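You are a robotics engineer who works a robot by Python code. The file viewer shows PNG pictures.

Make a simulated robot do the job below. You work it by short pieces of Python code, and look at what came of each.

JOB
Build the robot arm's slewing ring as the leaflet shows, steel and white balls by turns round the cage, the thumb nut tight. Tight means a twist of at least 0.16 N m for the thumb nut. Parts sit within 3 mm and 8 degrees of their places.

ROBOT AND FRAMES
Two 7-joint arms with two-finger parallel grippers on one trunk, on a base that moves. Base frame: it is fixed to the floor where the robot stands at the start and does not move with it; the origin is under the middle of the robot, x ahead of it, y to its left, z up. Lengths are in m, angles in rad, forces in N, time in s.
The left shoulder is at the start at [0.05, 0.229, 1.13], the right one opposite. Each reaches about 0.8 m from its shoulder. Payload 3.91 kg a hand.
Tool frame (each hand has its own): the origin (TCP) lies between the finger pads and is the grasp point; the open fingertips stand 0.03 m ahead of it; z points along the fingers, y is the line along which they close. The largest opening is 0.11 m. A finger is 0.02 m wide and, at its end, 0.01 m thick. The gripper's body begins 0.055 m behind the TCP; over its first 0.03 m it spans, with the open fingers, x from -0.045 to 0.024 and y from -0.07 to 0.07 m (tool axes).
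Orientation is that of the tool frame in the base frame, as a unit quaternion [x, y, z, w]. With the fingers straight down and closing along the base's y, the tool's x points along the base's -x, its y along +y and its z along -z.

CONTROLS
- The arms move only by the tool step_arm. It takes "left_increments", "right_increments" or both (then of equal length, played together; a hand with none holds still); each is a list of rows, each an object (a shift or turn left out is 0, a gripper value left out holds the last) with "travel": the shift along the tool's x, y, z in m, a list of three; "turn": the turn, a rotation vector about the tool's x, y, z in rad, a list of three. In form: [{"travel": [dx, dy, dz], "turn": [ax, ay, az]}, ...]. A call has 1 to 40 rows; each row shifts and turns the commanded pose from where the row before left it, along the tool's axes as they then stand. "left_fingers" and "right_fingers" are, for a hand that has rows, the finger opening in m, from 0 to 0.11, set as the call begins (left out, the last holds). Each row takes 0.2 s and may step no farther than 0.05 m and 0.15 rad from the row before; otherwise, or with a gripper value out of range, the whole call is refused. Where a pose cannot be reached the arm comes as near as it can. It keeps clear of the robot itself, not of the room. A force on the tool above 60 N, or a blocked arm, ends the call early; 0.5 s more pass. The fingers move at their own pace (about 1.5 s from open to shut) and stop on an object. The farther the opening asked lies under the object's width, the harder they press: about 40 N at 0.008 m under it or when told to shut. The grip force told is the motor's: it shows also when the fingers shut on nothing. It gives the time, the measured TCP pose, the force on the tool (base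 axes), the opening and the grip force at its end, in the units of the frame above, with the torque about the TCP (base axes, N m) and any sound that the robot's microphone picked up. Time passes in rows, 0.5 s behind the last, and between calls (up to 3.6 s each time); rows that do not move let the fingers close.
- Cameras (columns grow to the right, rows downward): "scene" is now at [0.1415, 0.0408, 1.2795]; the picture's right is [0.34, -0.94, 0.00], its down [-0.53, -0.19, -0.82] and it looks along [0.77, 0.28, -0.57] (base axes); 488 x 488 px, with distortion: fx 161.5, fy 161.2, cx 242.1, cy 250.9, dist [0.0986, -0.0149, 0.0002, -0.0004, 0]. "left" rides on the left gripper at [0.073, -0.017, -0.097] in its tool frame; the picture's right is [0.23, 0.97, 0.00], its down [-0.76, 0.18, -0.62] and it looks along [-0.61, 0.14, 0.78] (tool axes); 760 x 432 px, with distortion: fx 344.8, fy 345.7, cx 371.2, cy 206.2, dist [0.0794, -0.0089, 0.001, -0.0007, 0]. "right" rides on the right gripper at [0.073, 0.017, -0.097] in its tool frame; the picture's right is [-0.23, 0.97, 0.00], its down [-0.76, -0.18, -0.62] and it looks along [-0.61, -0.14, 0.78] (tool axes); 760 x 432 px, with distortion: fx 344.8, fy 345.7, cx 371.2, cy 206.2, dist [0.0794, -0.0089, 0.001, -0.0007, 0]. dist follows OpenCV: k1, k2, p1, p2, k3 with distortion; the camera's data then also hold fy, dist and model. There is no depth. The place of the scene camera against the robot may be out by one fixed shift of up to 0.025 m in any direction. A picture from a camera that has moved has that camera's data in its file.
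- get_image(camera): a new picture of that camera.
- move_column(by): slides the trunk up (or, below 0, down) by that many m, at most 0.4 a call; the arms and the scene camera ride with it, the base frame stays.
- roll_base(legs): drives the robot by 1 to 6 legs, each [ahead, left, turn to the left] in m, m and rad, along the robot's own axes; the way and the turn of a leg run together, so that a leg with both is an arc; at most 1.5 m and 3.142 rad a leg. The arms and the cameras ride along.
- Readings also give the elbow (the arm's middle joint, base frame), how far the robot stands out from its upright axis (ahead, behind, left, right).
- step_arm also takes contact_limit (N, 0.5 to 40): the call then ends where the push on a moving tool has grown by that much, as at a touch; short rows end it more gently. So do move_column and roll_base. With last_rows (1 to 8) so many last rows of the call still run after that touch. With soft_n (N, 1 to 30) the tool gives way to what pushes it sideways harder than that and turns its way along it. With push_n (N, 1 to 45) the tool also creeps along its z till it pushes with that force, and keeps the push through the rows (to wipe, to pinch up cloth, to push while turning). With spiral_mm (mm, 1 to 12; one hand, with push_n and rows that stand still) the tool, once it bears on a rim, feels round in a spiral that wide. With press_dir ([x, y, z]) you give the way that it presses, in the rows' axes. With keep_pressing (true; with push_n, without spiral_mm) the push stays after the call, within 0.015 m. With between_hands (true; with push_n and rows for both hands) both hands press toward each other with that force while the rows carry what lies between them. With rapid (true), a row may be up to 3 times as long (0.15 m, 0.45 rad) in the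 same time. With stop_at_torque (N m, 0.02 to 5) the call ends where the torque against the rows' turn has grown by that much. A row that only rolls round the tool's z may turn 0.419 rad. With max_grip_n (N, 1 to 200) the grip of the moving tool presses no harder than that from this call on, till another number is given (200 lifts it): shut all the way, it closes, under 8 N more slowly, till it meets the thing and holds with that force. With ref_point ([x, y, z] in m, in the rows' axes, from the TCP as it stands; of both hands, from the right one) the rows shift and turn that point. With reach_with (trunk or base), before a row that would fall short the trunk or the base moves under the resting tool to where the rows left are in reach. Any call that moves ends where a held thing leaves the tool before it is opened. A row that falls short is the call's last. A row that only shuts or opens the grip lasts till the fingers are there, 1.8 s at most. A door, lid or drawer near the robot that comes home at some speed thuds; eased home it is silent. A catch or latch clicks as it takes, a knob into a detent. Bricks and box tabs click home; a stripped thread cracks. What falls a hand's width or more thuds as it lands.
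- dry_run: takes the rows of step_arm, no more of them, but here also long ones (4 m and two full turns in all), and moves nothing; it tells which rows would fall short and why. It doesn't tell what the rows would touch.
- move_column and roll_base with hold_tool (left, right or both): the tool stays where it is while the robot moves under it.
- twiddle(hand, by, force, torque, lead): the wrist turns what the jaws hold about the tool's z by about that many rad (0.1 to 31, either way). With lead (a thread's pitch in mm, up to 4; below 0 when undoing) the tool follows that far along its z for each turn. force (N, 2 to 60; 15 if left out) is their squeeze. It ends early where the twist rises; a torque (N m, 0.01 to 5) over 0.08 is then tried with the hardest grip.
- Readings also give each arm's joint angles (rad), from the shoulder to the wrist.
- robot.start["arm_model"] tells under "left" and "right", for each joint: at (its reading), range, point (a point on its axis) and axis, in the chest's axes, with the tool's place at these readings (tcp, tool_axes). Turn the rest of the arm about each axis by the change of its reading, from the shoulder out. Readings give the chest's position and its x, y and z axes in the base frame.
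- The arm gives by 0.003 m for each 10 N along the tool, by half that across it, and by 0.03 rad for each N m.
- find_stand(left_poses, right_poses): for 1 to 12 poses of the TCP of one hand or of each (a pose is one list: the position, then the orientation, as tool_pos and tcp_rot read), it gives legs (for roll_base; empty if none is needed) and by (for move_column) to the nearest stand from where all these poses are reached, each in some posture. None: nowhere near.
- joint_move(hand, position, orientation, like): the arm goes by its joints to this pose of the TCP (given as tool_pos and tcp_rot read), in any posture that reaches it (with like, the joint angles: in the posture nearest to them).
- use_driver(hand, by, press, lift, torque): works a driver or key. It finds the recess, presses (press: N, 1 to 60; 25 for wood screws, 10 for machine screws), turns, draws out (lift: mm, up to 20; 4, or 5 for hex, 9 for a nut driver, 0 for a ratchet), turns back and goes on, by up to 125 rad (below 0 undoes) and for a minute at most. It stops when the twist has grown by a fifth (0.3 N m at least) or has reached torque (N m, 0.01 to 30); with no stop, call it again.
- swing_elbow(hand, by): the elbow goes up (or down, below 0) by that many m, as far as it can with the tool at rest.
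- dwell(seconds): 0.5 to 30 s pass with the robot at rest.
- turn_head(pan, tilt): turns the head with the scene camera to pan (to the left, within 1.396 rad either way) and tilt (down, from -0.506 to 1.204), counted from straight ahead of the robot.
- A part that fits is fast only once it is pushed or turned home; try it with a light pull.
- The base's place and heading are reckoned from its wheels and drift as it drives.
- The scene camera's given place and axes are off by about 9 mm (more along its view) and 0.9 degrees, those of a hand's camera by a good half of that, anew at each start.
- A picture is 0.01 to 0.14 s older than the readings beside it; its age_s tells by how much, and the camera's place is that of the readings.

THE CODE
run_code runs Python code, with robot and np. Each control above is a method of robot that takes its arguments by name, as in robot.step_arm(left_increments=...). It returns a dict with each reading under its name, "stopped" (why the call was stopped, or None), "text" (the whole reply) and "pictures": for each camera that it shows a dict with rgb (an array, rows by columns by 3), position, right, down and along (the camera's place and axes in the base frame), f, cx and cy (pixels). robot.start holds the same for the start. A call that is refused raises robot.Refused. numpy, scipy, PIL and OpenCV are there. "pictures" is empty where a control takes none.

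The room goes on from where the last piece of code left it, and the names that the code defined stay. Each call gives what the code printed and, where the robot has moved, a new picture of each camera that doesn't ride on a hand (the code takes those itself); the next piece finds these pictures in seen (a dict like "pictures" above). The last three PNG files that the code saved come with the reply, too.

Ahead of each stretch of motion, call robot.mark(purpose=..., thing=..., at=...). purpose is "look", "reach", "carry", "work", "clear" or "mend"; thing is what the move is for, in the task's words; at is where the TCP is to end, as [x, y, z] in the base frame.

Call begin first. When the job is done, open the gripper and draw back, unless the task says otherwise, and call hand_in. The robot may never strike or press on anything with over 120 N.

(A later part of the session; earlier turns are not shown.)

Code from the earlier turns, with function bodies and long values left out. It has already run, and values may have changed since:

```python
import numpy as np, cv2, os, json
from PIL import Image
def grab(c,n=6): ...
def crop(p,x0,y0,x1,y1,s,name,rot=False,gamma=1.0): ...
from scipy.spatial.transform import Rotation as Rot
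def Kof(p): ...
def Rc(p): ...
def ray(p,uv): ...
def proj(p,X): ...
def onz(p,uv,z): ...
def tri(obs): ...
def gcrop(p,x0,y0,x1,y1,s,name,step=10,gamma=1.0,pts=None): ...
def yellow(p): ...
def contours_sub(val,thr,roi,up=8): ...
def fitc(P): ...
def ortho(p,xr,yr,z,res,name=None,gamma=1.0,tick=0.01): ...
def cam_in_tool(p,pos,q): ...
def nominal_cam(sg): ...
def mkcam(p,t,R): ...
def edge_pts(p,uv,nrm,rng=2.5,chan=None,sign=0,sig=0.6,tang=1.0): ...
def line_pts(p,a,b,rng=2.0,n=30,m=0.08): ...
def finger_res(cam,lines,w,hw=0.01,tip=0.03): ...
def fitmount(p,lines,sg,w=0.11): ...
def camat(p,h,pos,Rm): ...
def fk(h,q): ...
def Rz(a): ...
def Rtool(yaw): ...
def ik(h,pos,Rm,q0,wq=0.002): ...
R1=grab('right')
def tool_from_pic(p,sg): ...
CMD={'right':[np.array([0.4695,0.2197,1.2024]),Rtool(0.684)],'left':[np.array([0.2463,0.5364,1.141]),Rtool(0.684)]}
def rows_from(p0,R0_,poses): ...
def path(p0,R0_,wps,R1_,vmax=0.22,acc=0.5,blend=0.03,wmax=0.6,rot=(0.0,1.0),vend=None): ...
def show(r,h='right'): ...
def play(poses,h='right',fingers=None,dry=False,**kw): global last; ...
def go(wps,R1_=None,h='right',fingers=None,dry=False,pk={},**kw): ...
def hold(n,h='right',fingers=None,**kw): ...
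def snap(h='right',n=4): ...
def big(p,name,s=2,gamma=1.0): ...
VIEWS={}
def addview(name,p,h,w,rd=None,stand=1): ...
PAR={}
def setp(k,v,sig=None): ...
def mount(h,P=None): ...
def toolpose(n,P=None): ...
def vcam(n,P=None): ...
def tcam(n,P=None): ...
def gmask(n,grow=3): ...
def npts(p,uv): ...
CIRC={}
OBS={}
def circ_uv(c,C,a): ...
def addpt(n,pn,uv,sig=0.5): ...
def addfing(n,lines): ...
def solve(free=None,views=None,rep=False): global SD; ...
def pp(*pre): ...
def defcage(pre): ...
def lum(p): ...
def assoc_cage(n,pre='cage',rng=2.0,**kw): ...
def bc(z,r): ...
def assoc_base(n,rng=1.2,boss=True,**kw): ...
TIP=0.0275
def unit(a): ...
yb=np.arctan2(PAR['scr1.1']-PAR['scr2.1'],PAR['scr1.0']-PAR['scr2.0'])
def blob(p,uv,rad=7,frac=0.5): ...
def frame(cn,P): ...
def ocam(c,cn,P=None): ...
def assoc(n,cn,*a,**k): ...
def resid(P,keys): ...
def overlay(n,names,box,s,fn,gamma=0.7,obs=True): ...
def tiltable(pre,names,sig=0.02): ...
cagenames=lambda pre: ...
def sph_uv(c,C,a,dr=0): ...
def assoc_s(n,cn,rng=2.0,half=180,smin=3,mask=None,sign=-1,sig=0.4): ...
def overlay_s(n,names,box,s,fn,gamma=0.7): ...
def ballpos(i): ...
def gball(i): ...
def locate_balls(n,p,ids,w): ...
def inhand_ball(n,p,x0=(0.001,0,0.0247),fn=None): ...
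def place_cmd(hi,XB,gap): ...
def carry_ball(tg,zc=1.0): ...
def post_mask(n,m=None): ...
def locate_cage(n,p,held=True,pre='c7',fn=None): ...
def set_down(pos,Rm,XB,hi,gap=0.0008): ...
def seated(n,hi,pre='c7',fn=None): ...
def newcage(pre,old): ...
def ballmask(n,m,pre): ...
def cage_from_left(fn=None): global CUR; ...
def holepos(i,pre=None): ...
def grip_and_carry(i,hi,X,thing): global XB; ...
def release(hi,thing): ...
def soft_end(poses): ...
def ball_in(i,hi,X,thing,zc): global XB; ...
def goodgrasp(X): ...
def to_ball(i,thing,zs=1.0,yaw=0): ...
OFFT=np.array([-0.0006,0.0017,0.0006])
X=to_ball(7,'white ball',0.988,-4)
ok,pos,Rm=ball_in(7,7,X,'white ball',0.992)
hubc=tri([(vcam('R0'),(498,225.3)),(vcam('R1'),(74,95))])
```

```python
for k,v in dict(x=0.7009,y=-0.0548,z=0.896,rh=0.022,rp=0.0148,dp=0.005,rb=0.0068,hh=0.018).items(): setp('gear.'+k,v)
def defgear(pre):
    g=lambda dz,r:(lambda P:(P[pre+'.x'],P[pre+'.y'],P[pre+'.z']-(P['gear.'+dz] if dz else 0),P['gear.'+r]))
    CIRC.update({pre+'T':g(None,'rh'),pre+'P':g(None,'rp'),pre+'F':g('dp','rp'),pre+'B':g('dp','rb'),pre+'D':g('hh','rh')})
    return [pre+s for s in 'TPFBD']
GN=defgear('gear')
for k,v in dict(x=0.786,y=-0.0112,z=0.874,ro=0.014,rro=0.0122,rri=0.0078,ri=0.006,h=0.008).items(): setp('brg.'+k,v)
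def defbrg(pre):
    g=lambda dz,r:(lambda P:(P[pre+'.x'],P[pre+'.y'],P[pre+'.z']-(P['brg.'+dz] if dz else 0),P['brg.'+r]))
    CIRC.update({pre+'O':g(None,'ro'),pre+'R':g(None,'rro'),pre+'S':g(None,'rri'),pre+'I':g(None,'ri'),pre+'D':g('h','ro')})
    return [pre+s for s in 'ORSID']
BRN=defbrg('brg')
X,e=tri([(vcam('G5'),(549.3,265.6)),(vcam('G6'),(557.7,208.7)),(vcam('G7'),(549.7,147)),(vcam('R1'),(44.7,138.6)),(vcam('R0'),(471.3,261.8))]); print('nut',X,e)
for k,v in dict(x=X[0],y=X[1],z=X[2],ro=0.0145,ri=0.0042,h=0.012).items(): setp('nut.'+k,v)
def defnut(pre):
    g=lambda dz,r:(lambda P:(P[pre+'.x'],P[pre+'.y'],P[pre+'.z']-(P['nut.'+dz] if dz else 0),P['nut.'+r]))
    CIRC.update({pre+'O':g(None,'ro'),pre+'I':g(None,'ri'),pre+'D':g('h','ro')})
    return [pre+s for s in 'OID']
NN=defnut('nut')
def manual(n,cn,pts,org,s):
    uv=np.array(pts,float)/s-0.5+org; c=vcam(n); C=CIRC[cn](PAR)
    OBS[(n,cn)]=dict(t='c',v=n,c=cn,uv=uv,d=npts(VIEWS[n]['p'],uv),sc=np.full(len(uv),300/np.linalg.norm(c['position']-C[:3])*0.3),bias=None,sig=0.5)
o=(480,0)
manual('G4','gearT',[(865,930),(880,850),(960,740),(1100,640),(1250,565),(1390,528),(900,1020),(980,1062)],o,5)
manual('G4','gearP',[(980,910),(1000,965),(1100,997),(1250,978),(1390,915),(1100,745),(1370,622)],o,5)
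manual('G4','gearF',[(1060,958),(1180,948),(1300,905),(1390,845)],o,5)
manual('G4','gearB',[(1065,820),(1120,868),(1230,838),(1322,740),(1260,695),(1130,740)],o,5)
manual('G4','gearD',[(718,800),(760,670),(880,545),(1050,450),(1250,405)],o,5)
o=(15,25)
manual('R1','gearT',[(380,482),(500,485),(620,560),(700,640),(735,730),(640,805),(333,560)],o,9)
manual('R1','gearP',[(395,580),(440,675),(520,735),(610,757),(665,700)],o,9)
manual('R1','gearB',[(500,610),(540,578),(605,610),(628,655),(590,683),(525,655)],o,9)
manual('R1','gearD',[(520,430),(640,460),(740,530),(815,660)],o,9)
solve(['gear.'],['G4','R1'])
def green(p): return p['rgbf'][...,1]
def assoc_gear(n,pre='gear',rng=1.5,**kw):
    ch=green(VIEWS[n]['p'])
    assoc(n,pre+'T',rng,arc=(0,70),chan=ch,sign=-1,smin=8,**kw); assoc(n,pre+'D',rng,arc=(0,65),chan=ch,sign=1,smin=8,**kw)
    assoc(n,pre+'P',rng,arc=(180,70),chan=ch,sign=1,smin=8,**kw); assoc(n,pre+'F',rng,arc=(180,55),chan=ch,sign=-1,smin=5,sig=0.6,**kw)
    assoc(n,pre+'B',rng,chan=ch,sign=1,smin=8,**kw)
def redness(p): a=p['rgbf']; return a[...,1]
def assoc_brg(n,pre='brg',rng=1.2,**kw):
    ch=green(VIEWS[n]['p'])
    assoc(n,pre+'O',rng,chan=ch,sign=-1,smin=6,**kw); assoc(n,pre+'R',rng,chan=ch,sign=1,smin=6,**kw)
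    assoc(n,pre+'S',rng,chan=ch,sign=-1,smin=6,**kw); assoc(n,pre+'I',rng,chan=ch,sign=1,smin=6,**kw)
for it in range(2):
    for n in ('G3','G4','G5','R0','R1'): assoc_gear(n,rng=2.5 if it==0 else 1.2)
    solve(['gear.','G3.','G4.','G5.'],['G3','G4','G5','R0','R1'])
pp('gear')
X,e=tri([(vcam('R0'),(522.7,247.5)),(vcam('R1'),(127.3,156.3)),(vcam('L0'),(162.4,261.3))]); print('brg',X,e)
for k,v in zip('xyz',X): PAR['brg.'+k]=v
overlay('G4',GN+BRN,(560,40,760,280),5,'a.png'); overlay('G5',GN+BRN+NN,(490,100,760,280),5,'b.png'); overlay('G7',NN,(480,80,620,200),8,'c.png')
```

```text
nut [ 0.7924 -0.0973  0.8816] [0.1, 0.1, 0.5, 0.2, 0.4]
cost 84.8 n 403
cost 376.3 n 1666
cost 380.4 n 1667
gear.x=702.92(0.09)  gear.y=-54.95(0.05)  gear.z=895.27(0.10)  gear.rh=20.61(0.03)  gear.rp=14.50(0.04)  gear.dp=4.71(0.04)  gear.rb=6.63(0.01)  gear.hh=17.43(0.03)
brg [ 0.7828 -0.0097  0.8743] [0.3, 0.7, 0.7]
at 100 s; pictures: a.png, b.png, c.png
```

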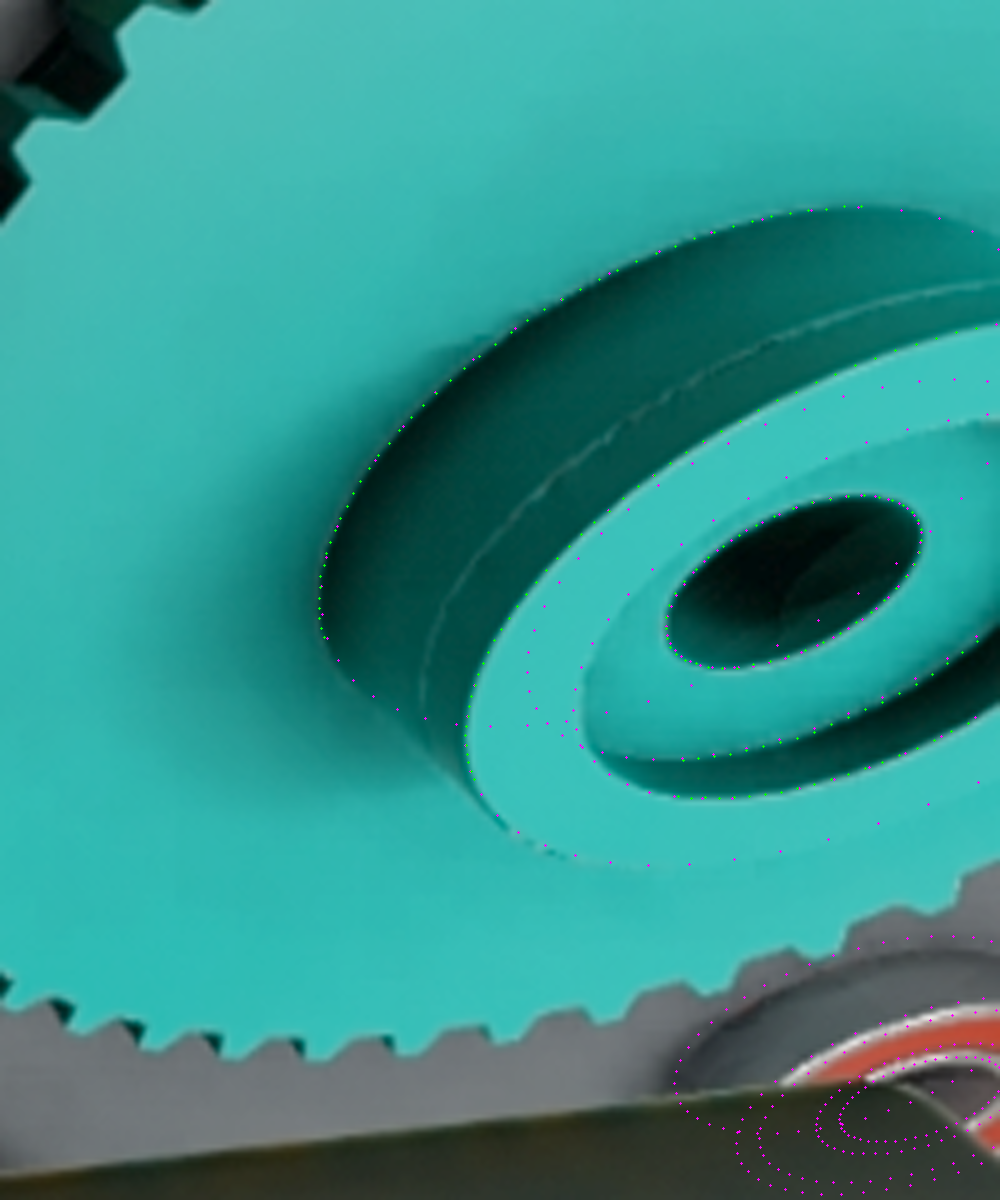

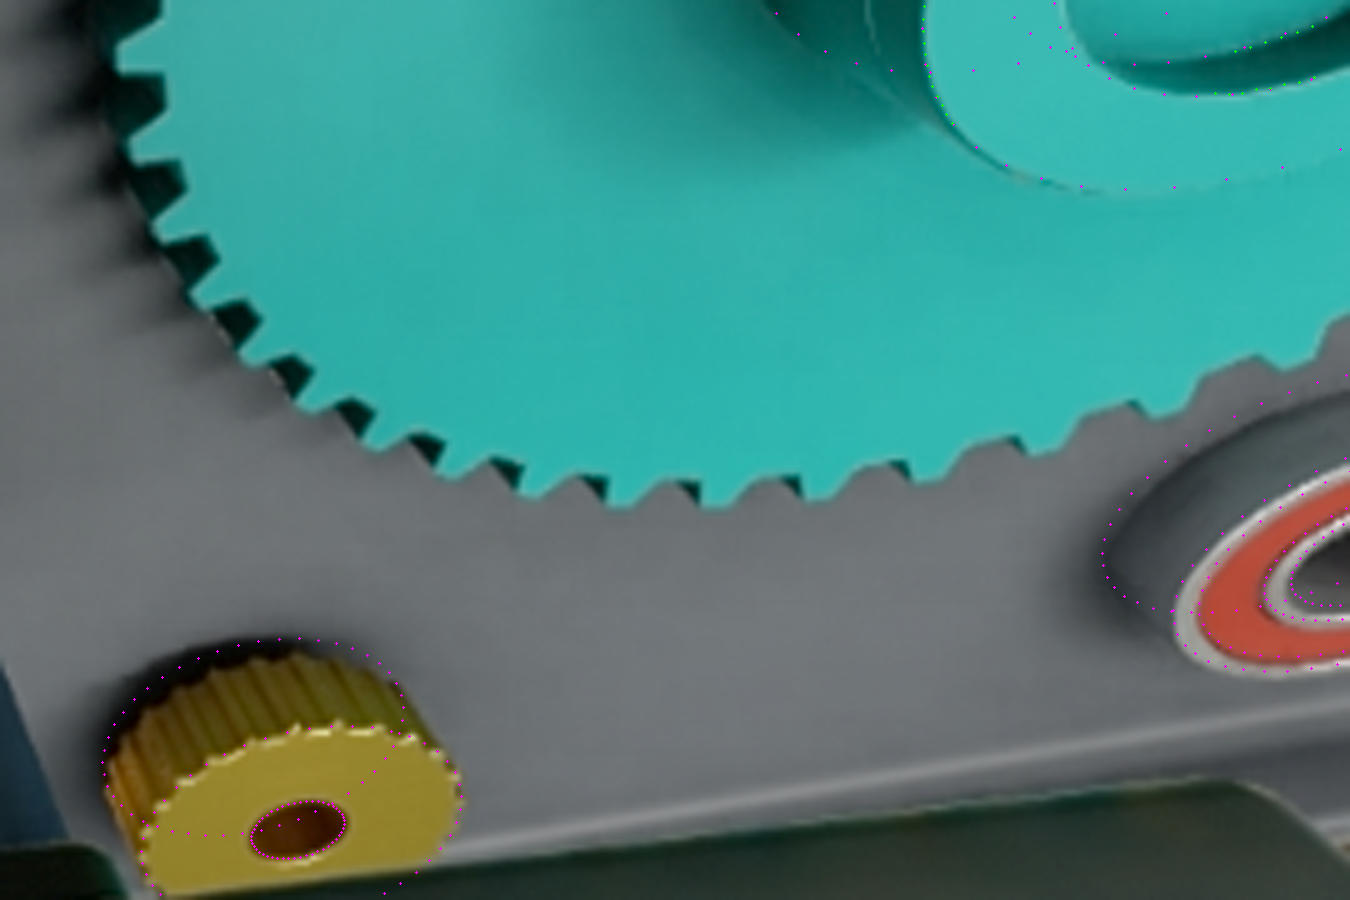

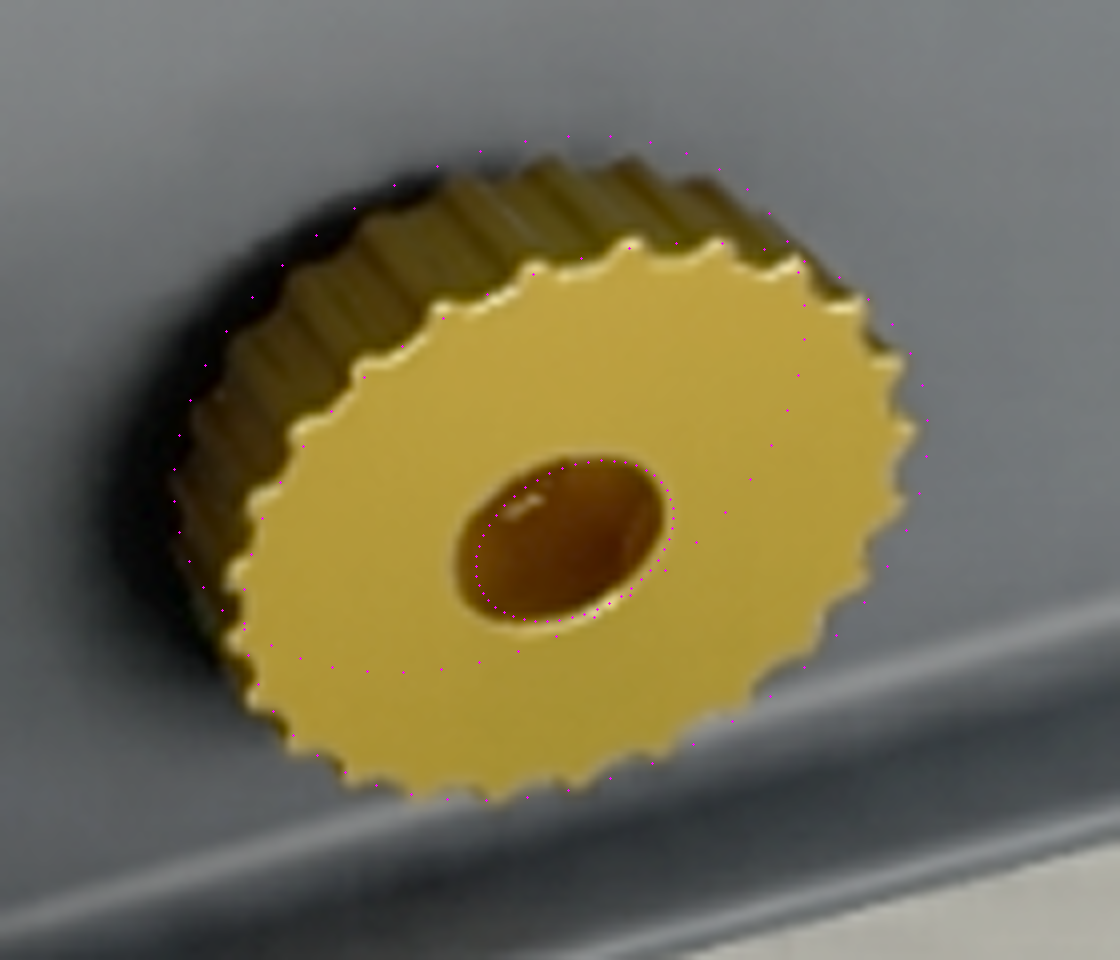

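```python
GD=0.012
def ggear(): return np.array([PAR['gear.x'],PAR['gear.y'],PAR['gear.z']-GD+TIP])
OFFT=np.array([0.0,0.0018,0.0004])
g=ggear(); gc=g-OFFT; p0=CMD['right'][0].copy()
robot.mark(purpose='reach',thing='gear',at=g.round(4).tolist())
r=go([np.r_[p0[:2],0.995],gc+[0,0,0.085],gc+[0,0,0.05]],Rtool(0),pk=dict(vmax=0.24,acc=0.35,blend=[0.04,0.035],rot=(0.15,0.85)))
p=snap(); addview('H1',p,'right',r['right_grip_width'],p['rd'])
for rng in (4,1.5):
    assoc_gear('H1',rng=rng); solve(['H1.'],['H1'])
pos,Rm=toolpose('H1'); print((pos-CMD['right'][0])*1000,Rot.from_matrix(Rm@CMD['right'][1].T).as_rotvec())
overlay('H1',GN+BRN+NN,(150,0,650,300),3,'a.png')
cage_from_left('b.png')
```

```text
t 103.6 stop None pos [ 0.7036 -0.0559  0.9603] d(mm) [ 0.7  0.9 -0.1] drot [ 0.004  0.002 -0.002] F [-0.2, 0.2, 0.0] T [0.03, -0.04, 0.03] w 0.024 gf 0.0
   q [1.326, 1.517, -1.262, 1.602, -1.578, 1.632, -2.372] elbow [0.4743, -0.2473, 1.133] chest z 1.1342
   >> right joints allow a turn about the tool's z of: [5.236, -0.524]
cost 66.5 n 137
cost 52.2 n 135
[-0.3169  2.0588  0.969 ] [ 0.0058  0.0014 -0.0031]
cost 16.3 n 223
cost 10.3 n 219
k8.x=486.37(0.14)  k8.y=426.76(0.12)  k8.ph=519.67(49.94)  k8.z=904.03(0.10)
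at 104 s; pictures: scene, a.png, b.png
```

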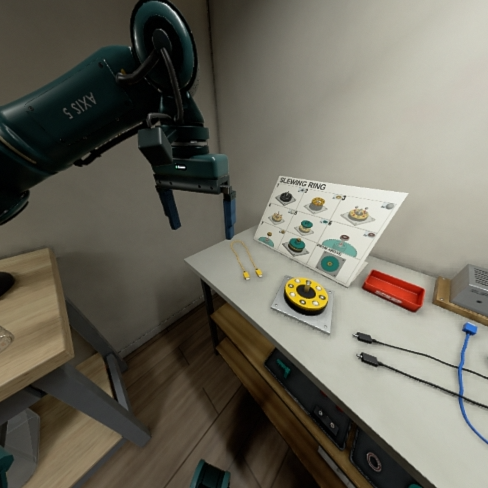

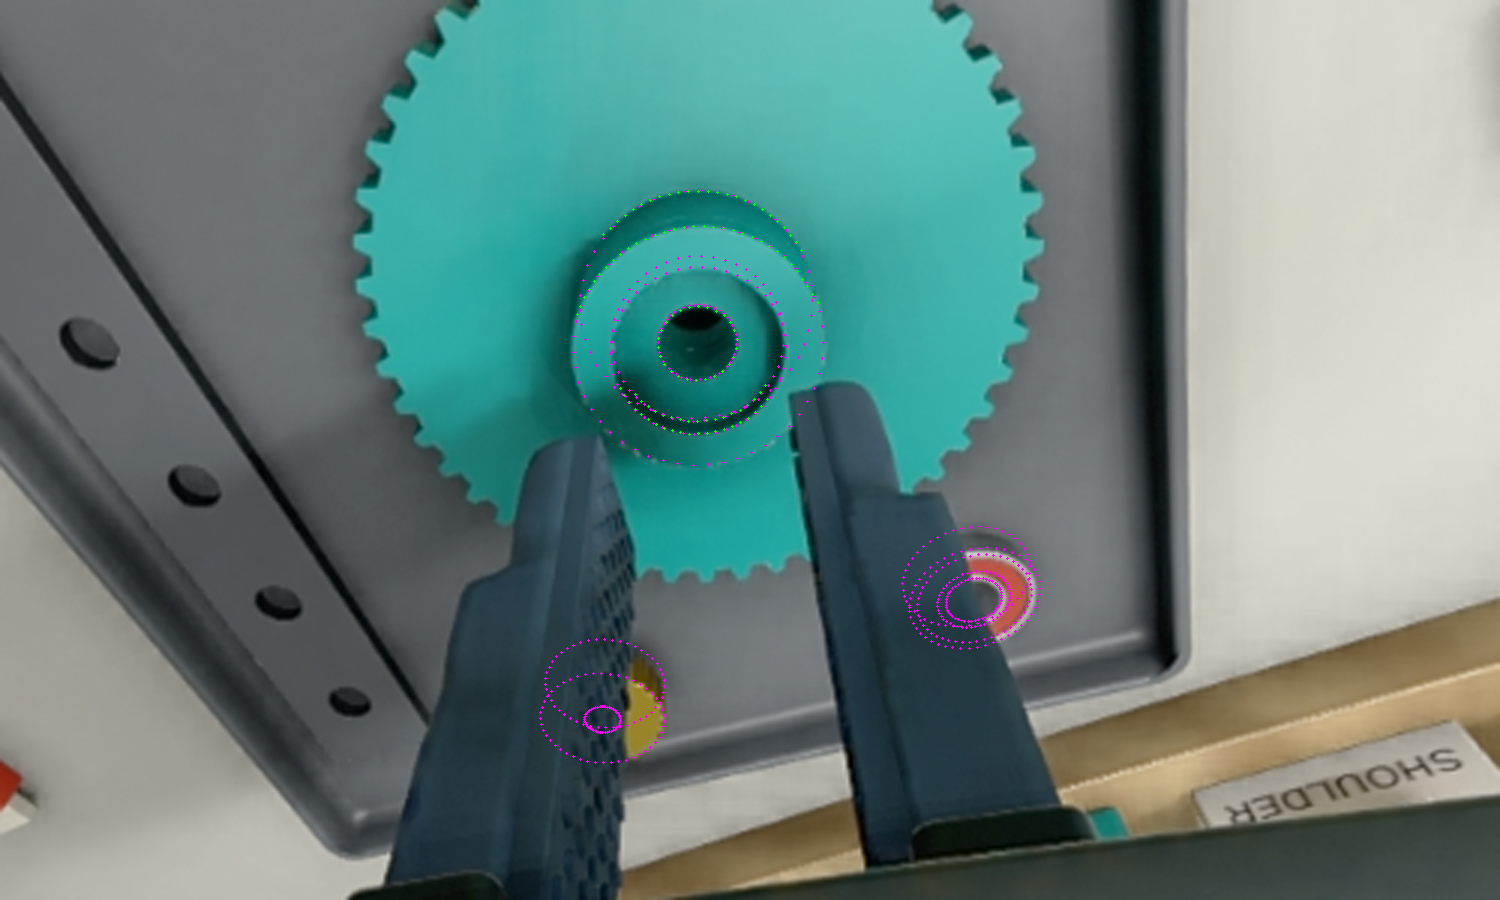

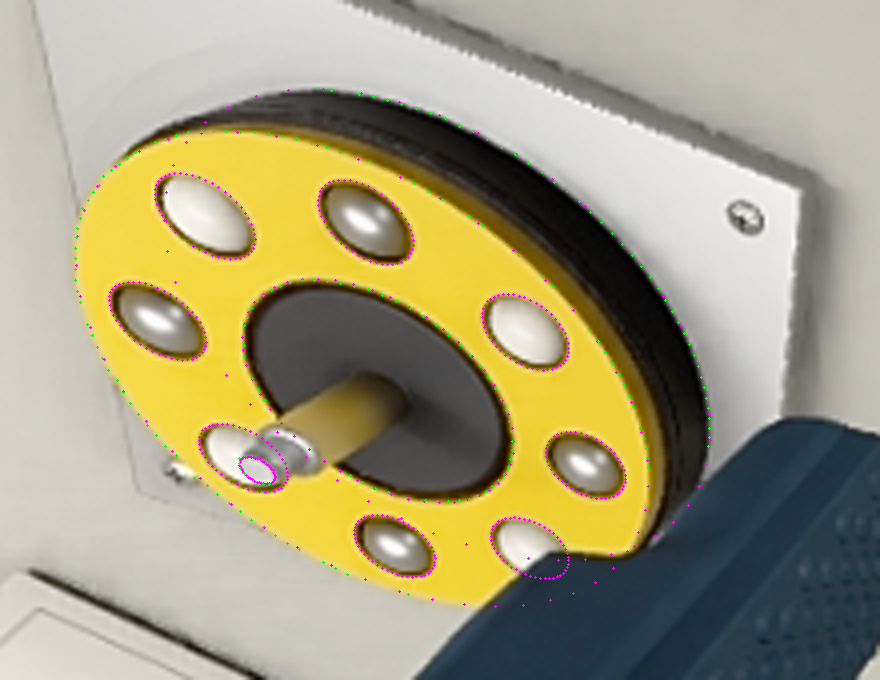

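```python
e=pos-CMD['right'][0]; e[2]=0.0005
r=go([ggear()-e],fingers=0.054,pk=dict(vmax=0.05,acc=0.11))
p=snap(); addview('H2',p,'right',r['right_grip_width'],p['rd'])
for rng in (4,1.5):
    assoc_gear('H2',rng=rng); solve(['H2.'],['H2'])
pos,Rm=toolpose('H2'); print((pos-CMD['right'][0])*1000,Rot.from_matrix(Rm@CMD['right'][1].T).as_rotvec())
print('hub in tool',Rm.T@(np.array([PAR['gear.'+k] for k in 'xyz'])-pos)*1000)
overlay('H2',GN+BRN+NN,(150,0,650,300),3,'a.png')
```

```text
t 105.4 stop None pos [ 0.7041 -0.0563  0.9113] d(mm) [0.9 0.7 1. ] drot [ 0.004  0.002 -0.002] F [0.1, 0.0, 0.0] T [0.0, 0.01, -0.01] w 0.0534 gf 0.0
   q [1.232, 1.513, -1.318, 1.595, -1.587, 1.484, -2.375] elbow [0.4748, -0.2523, 1.1259] chest z 1.1342
   >> right joints allow a turn about the tool's z of: [5.236, -0.524]
cost 135.8 n 89
cost 54.6 n 118
[-0.5665  1.7377  1.6471] [ 0.0057  0.0006 -0.0009]
hub in tool [-0.26    0.2268 16.6485]
at 105 s; pictures: scene, a.png
```

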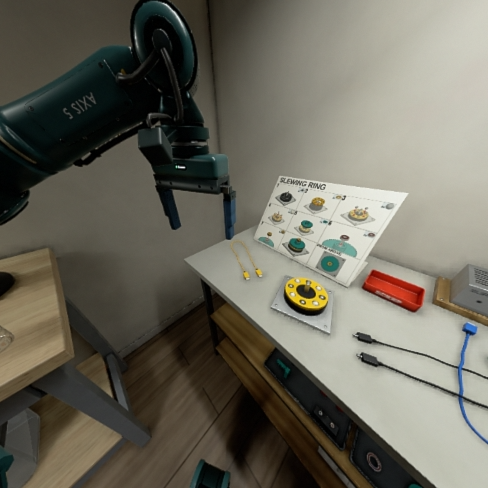

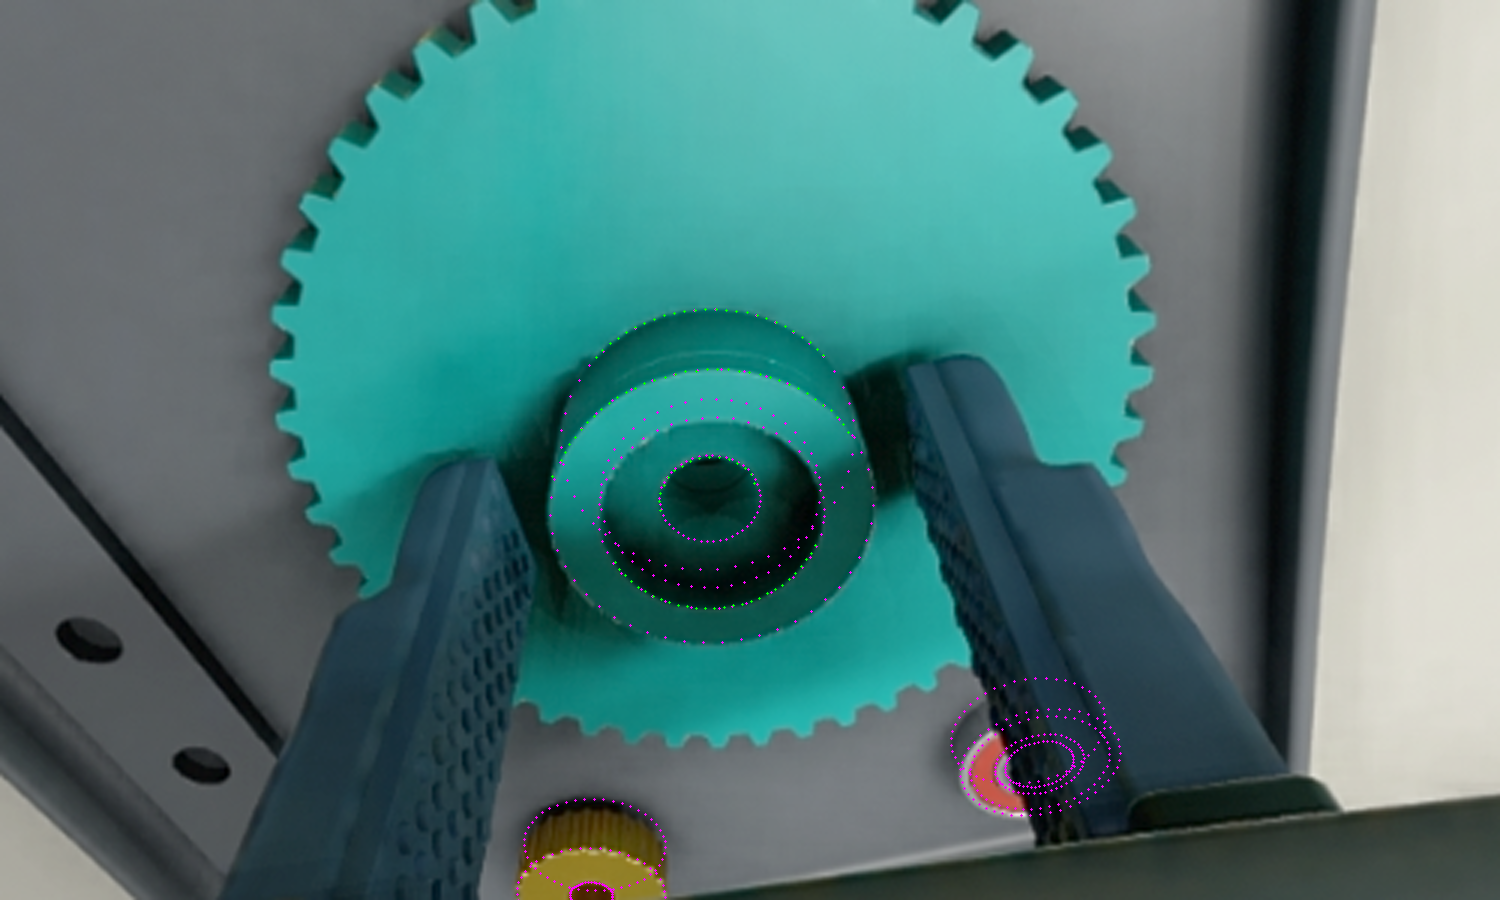

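```python
r=hold(1,fingers=0.0,max_grip_n=25)
p=snap(); addview('H3',p,'right',r['right_grip_width'],p['rd'])
# tooth outline radius
def teeth(n,pre='gear'):
    a=VIEWS[n]['p']['rgbf']; v=a[...,1]-a[...,0]; m=gmask(n,4)
    c=ocam(vcam(n),pre+'T'); C=CIRC[pre+'D'](PAR); an=np.linspace(0,2*np.pi,1440,endpoint=False); rr=np.arange(0.05,0.066,0.0001)
    X=np.stack([C[0]+np.outer(np.cos(an),rr),C[1]+np.outer(np.sin(an),rr),np.full((len(an),len(rr)),C[2])],-1)
    uv=proj(c,X.reshape(-1,3)).reshape(len(an),len(rr),2).astype(np.float32)
    return cv2.remap(VIEWS[n]['p']['rgb'],uv[...,0],uv[...,1],cv2.INTER_CUBIC)
Image.fromarray(np.concatenate([teeth(n).transpose(1,0,2) for n in ('H1','H2','R1')],0)).save('b.png')
# fourth screw and visibility
Bc=np.array([PAR['base.x'],PAR['base.y']])
S=np.array([[PAR[f'scr{i}.{k}'] for k in range(3)] for i in range(3)]); print(S,np.linalg.norm(S[:,:2]-Bc,axis=1),np.degrees(np.arctan2(*(S[:,:2]-Bc).T[::-1])))
t,Rm_=mount('right')
for yaw in (-15,0,15,30,45,60,75):
    Rt=Rtool(np.radians(yaw)); pos=np.r_[Bc,0.995]; c=mkcam(p,pos+Rt@t,Rt@Rm_); out=[]
    for k in range(4):
        Sx=np.r_[Bc+0.0885*unit(yb+np.pi/4+k*np.pi/2)[:2],0.8755]; u=proj(c,Sx)[0]
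        zd=0.995-0.0166-0.0175; h=c['position']+(Sx-c['position'])*(zd-c['position'][2])/(Sx[2]-c['position'][2])
        out.append((u.round().tolist(),round(np.linalg.norm(h[:2]-Bc),3)))
    print(yaw,out)
```

```text
t 106.4 stop None pos [ 0.7041 -0.0562  0.9112] d(mm) [0.9 0.8 0.9] drot [ 0.004  0.002 -0.002] F [0.4, 0.2, 0.7] T [-0.03, -0.05, 0.01] w 0.0414 gf 23.4
   q [1.232, 1.513, -1.318, 1.595, -1.587, 1.484, -2.375] elbow [0.4748, -0.2523, 1.1259] chest z 1.1342
   >> right joints allow a turn about the tool's z of: [5.236, -0.524]
[[0.4001 0.4499 0.8753]
 [0.5716 0.403  0.8751]
 [0.4629 0.3413 0.8735]] [0.089  0.0887 0.0883] [ 164.8181  -15.4114 -105.1908]
-15 [([536.0, 41.0], np.float64(0.065)), ([340.0, -127.0], np.float64(0.082)), ([248.0, 109.0], np.float64(0.057)), ([405.0, 193.0], np.float64(0.025))]
0 [([527.0, 83.0], np.float64(0.058)), ([393.0, -134.0], np.float64(0.082)), ([235.0, 72.0], np.float64(0.063)), ([375.0, 195.0], np.float64(0.024))]
15 [([510.0, 119.0], np.float64(0.051)), ([445.0, -122.0], np.float64(0.081)), ([230.0, 29.0], np.float64(0.069)), ([346.0, 191.0], np.float64(0.028))]
30 [([488.0, 147.0], np.float64(0.043)), ([488.0, -92.0], np.float64(0.079)), ([238.0, -17.0], np.float64(0.074)), ([317.0, 180.0], np.float64(0.034))]
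45 [([463.0, 169.0], np.float64(0.036)), ([518.0, -51.0], np.float64(0.075)), ([258.0, -62.0], np.float64(0.078)), ([291.0, 163.0], np.float64(0.042))]
60 [([434.0, 184.0], np.float64(0.029)), ([534.0, -5.0], np.float64(0.071)), ([293.0, -101.0], np.float64(0.081)), ([267.0, 140.0], np.float64(0.049))]
75 [([405.0, 193.0], np.float64(0.025)), ([536.0, 41.0], np.float64(0.065)), ([340.0, -127.0], np.float64(0.082)), ([248.0, 109.0], np.float64(0.057))]
at 106 s; pictures: scene, b.png
```

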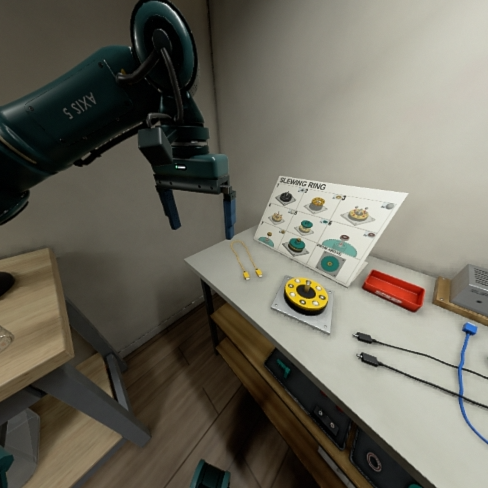

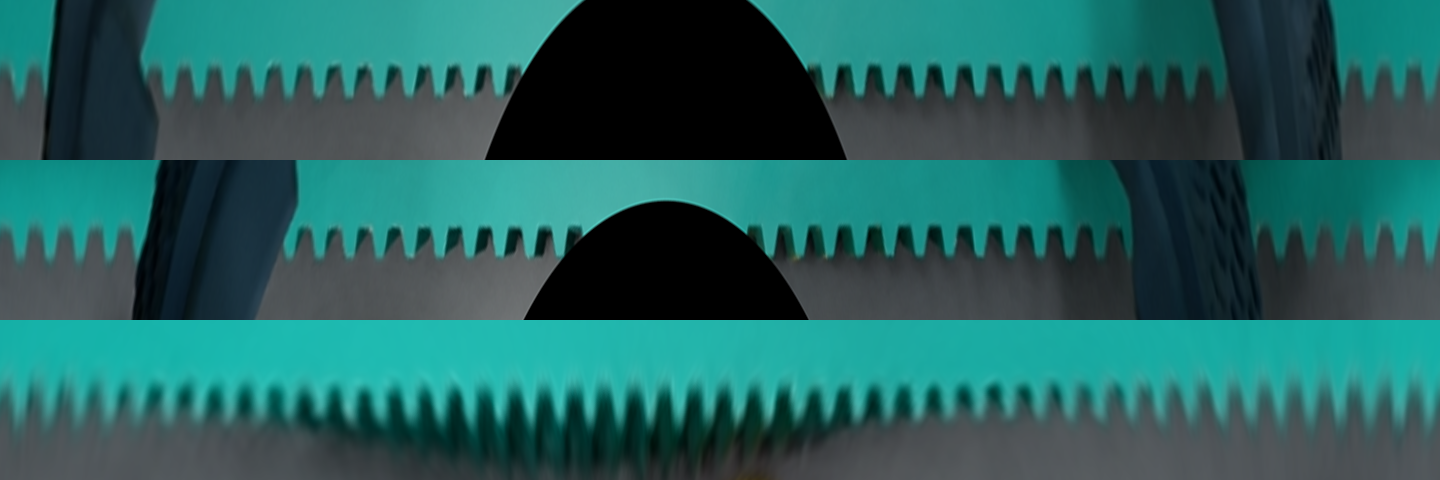

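```python
setp('sc.R',0.0887); setp('sc.a',yb); setp('sc.z',0.875); setp('sc.r',0.0035)
for k in range(4): CIRC[f'sc{k}']=lambda P,k=k:(P['base.x']+P['sc.R']*np.cos(P['sc.a']+np.pi/4+k*np.pi/2),P['base.y']+P['sc.R']*np.sin(P['sc.a']+np.pi/4+k*np.pi/2),P['sc.z'],P['sc.r'])
SCN=[f'sc{k}' for k in range(4)]
tiles=[]
for n in ('R11','P1','P2','P3','P4','P5','P6','P7'):
    row=[]
    for cn in SCN+['bT']:
        u=proj(vcam(n),CIRC[cn](PAR)[:3])[0]
        if 16<u[0]<744 and 12<u[1]<415 and gmask(n)[int(u[1]),int(u[0])]==0:
            x0,y0=int(u[0])-16,max(0,int(u[1])-16); overlay(n,[cn,'bPs'] if cn=='bT' else [cn],(x0,y0,x0+32,y0+32),6,'t.png',1.0); row.append(np.array(Image.open('t.png')))
        else: row.append(np.zeros((192,192,3),np.uint8))
    tiles.append(np.concatenate(row,0))
Image.fromarray(np.concatenate(tiles,1)).save('a.png'); os.remove('t.png')
```

```text
at 106 s; pictures: a.png
```

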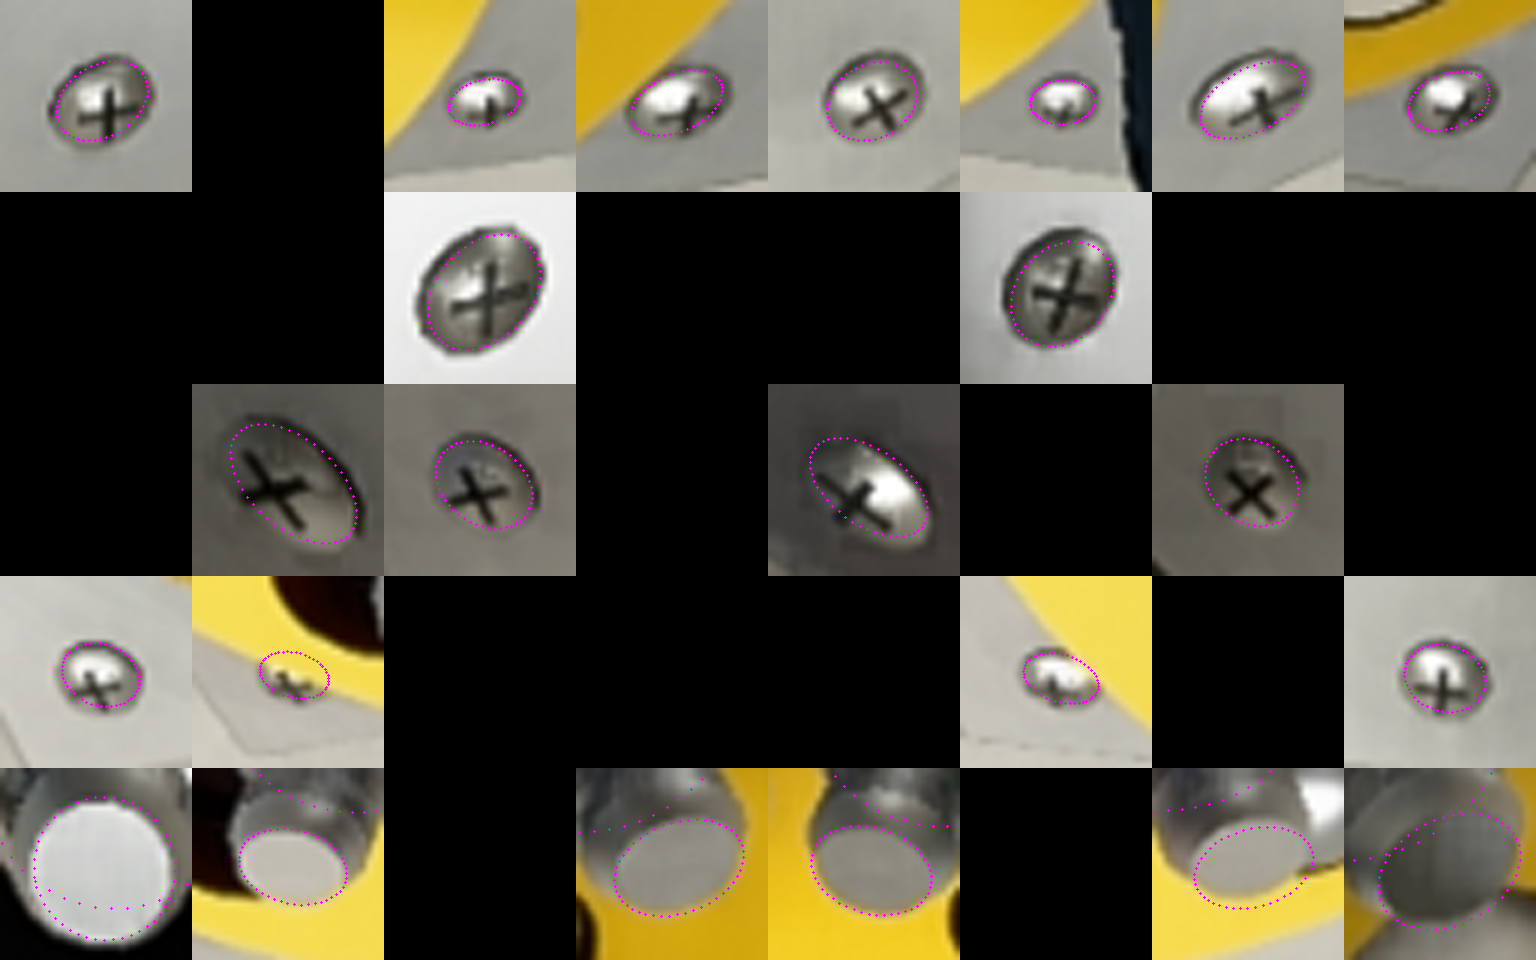

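```python
PAR['sc.r']=0.0038; PAR['sc.z']=0.8746
for n,ks in (('R11',[0,3]),('P2',[0,1,2]),('P4',[0]),('P5',[0,1]),('P6',[0,2]),('P7',[0,3]),('P1',[2])):
    for k in ks: assoc(n,f'sc{k}',1.5,smin=3)
solve(['sc.'],['R11','P1','P2','P4','P5','P6','P7']); pp('sc.')
# held gear pose in the tool
for k in 'xyz': setp('g3.'+k,PAR['gear.'+k])
G3N=defgear('g3'); tiltable('g3',G3N,0.006)
for k in range(6): PAR[f'H3.d{k}']=0.0
VIEWS['H3']['pos'],VIEWS['H3']['R']=toolpose('H2')
for rng in (3,1.5):
    assoc_gear('H3','g3',rng=rng); solve(['g3.'],['H3'])
pos,Rm=toolpose('H3'); XG=Rm.T@(np.array([PAR['g3.'+k] for k in 'xyz'])-pos); print('hub in tool',XG*1000); pp('g3')
Rg=Rtool(np.radians(10)); Bc=np.array([PAR['base.x'],PAR['base.y'],0])
tg=Bc-(Rg@XG)*[1,1,0]+[0,0,0.997]-np.array([-0.0003,0.0005,0.001])
robot.mark(purpose='carry',thing='gear',at=[round(Bc[0],4),round(Bc[1],4),0.951])
p0=CMD['right'][0].copy()
r=go([np.r_[p0[:2],0.995],np.r_[tg[:2],1.03],tg],Rg,pk=dict(vmax=0.22,acc=0.3,blend=[0.06,0.026],rot=(0.1,0.85)))
H4=snap(); LH4=grab('left'); big(H4,'a.png',gamma=0.7); gcrop(LH4,0,0,260,220,5,'b.png',gamma=0.7)
```

```text
cost 507.3 n 502
sc.R=88.77(0.02)  sc.a=517.58(0.23)  sc.z=874.77(0.04)  sc.r=4.00(0.01)
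cost 46.2 n 107
cost 39.9 n 109
hub in tool [-0.1835  0.0325 16.4049]
g3.x=702.85(0.06)  g3.y=-55.15(0.03)  g3.z=895.51(0.11)  g3.tx=-0.16(2.99)  g3.ty=2.64(1.90)
t 110.5 stop None pos [0.4863 0.4276 0.9973] d(mm) [0.1 1.6 1.3] drot [ 0.002 -0.002 -0.004] F [0.5, -0.8, -1.6] T [0.0, 0.01, 0.01] w 0.0414 gf 23.5
   q [1.6, 0.185, -1.429, 1.23, -1.592, 1.717, -1.581] elbow [0.515, 0.1315, 1.1439] chest z 1.1312
   >> right joints allow a turn about the tool's z of: [4.538, -1.396]
at 110 s; pictures: scene, a.png, b.png
```

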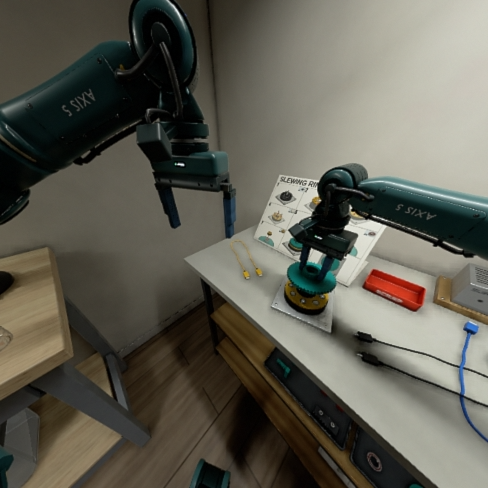

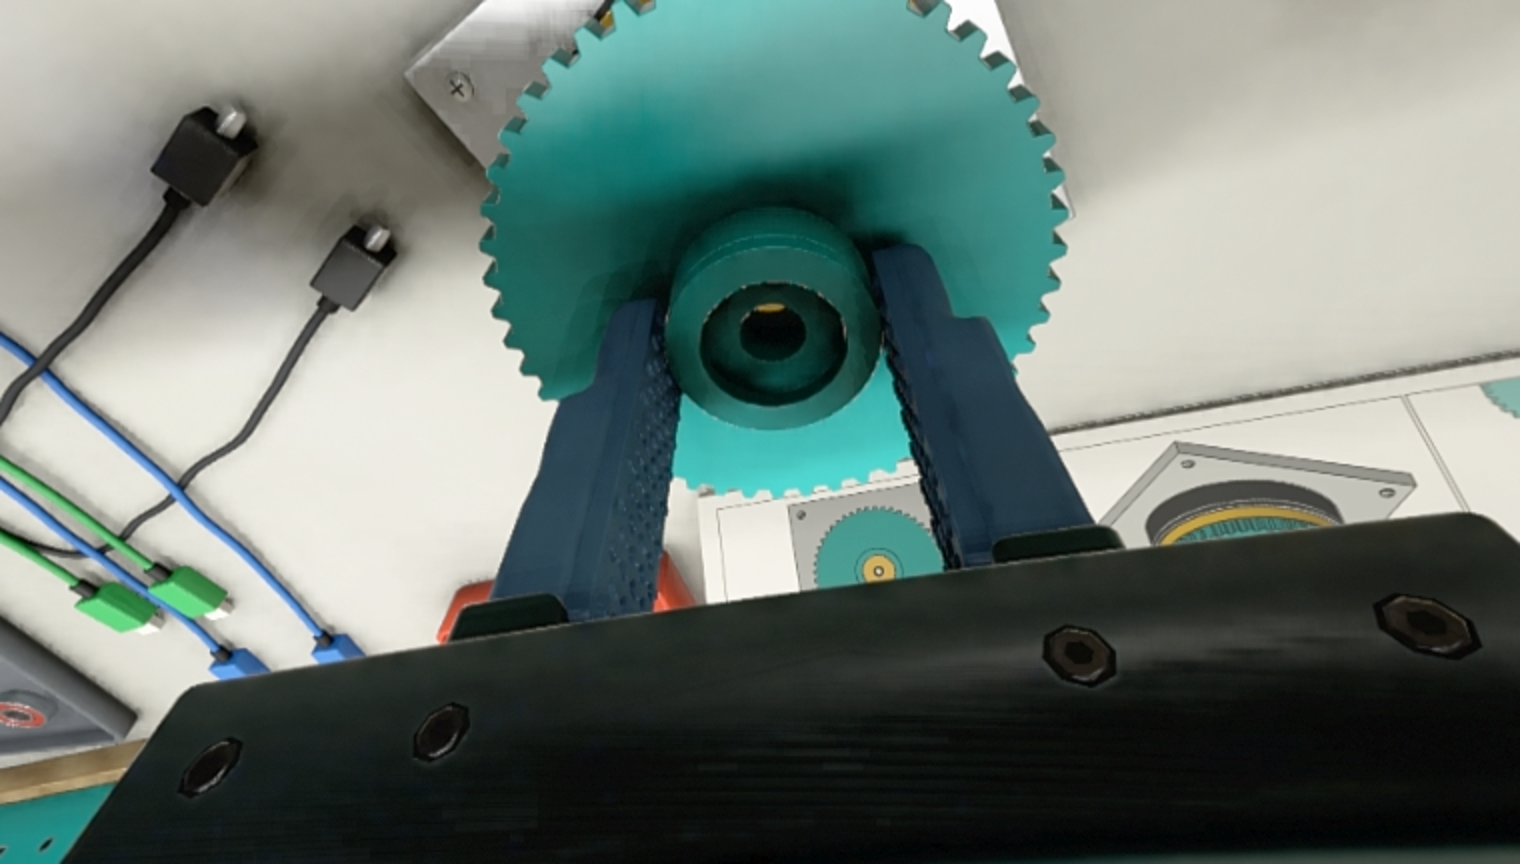

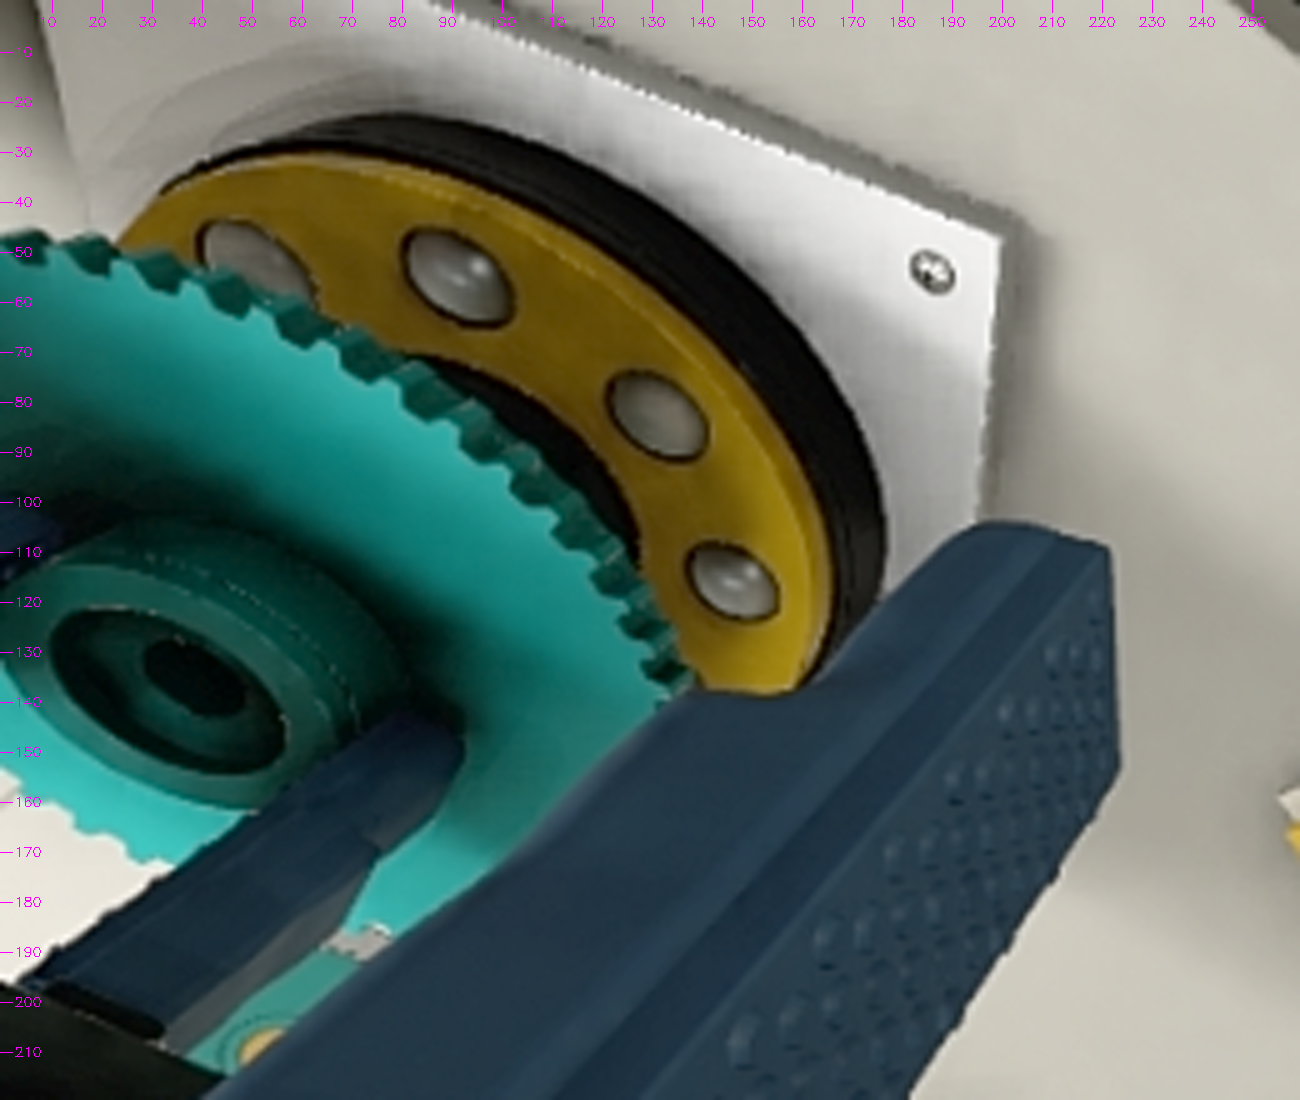

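```python
def add_left(n,p):
    addview(n,p,'left',0.11,last)
    for rng in (3,1.2):
        assoc(n,'bOb',rng,arc=(0,60),chan=lum(p),sign=1,bias=(n+'.b',-1),smin=15); assoc(n,'sc1',rng/2+0.3,chan=lum(p),sign=1,smin=8,sig=0.5)
        solve([n+'.'],[n])
addview('H4',H4,'right',0.0414,H4['rd']); add_left('LH4',LH4)
pos,Rm=toolpose('H4')
for k,v in zip('xyz',pos+Rm@XG): setp('g4.'+k,v)
G4N=defgear('g4'); tiltable('g4',G4N,0.003)
def assoc_gear2(n,pre,rng):
    ch=np.log(green(VIEWS[n]['p'])+8)*60
    assoc(n,pre+'P',rng,chan=ch,sign=1,smin=6); assoc(n,pre+'B',rng,chan=ch,sign=1,smin=6,sig=0.5); assoc(n,pre+'T',rng,arc=(180,50),chan=ch,sign=1,smin=6)
for rng in (3,1.3):
    assoc_gear2('H4','g4',rng); assoc_gear2('LH4','g4',rng); assoc('H4','sc2',rng,smin=3)
    solve(['g4.','H4.','LH4.'],['H4','LH4'])
pp('g4'); pp('base.x','base.y')
pos,Rm=toolpose('H4'); print((pos-CMD['right'][0])*1000,Rot.from_matrix(Rm@CMD['right'][1].T).as_rotvec())
print('hub in tool',Rm.T@(np.array([PAR['g4.'+k] for k in 'xyz'])-pos)*1000)
overlay('H4',G4N+SCN,(190,0,560,260),4,'a.png'); overlay('LH4',G4N+SCN+['bOb'],(0,10,210,180),6,'b.png')
d=np.abs(H4['rgbf'][...,1]-H4['rgbf'][...,0]); e=np.abs(VIEWS['H3']['p']['rgbf'][...,1]-VIEWS['H3']['p']['rgbf'][...,0])
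Image.fromarray(np.clip(np.stack([d,e,e],-1)*2,0,255).astype(np.uint8)[0:260,220:560]).resize((1020,780)).save('c.png')
```

```text
cost 6.1 n 72
cost 5.8 n 71
cost 224.0 n 306
cost 158.0 n 289
g4.x=488.44(0.25)  g4.y=427.87(0.14)  g4.z=979.80(0.37)  g4.tx=-0.18(2.50)  g4.ty=-1.95(2.49)
base.x=486.03(nan)  base.y=426.55(nan)
[0.2986 1.7448 1.9748] [ 0.0025 -0.0009 -0.0055]
hub in tool [-1.9601 -0.2342 18.1731]
at 110 s; pictures: a.png, b.png, c.png
```

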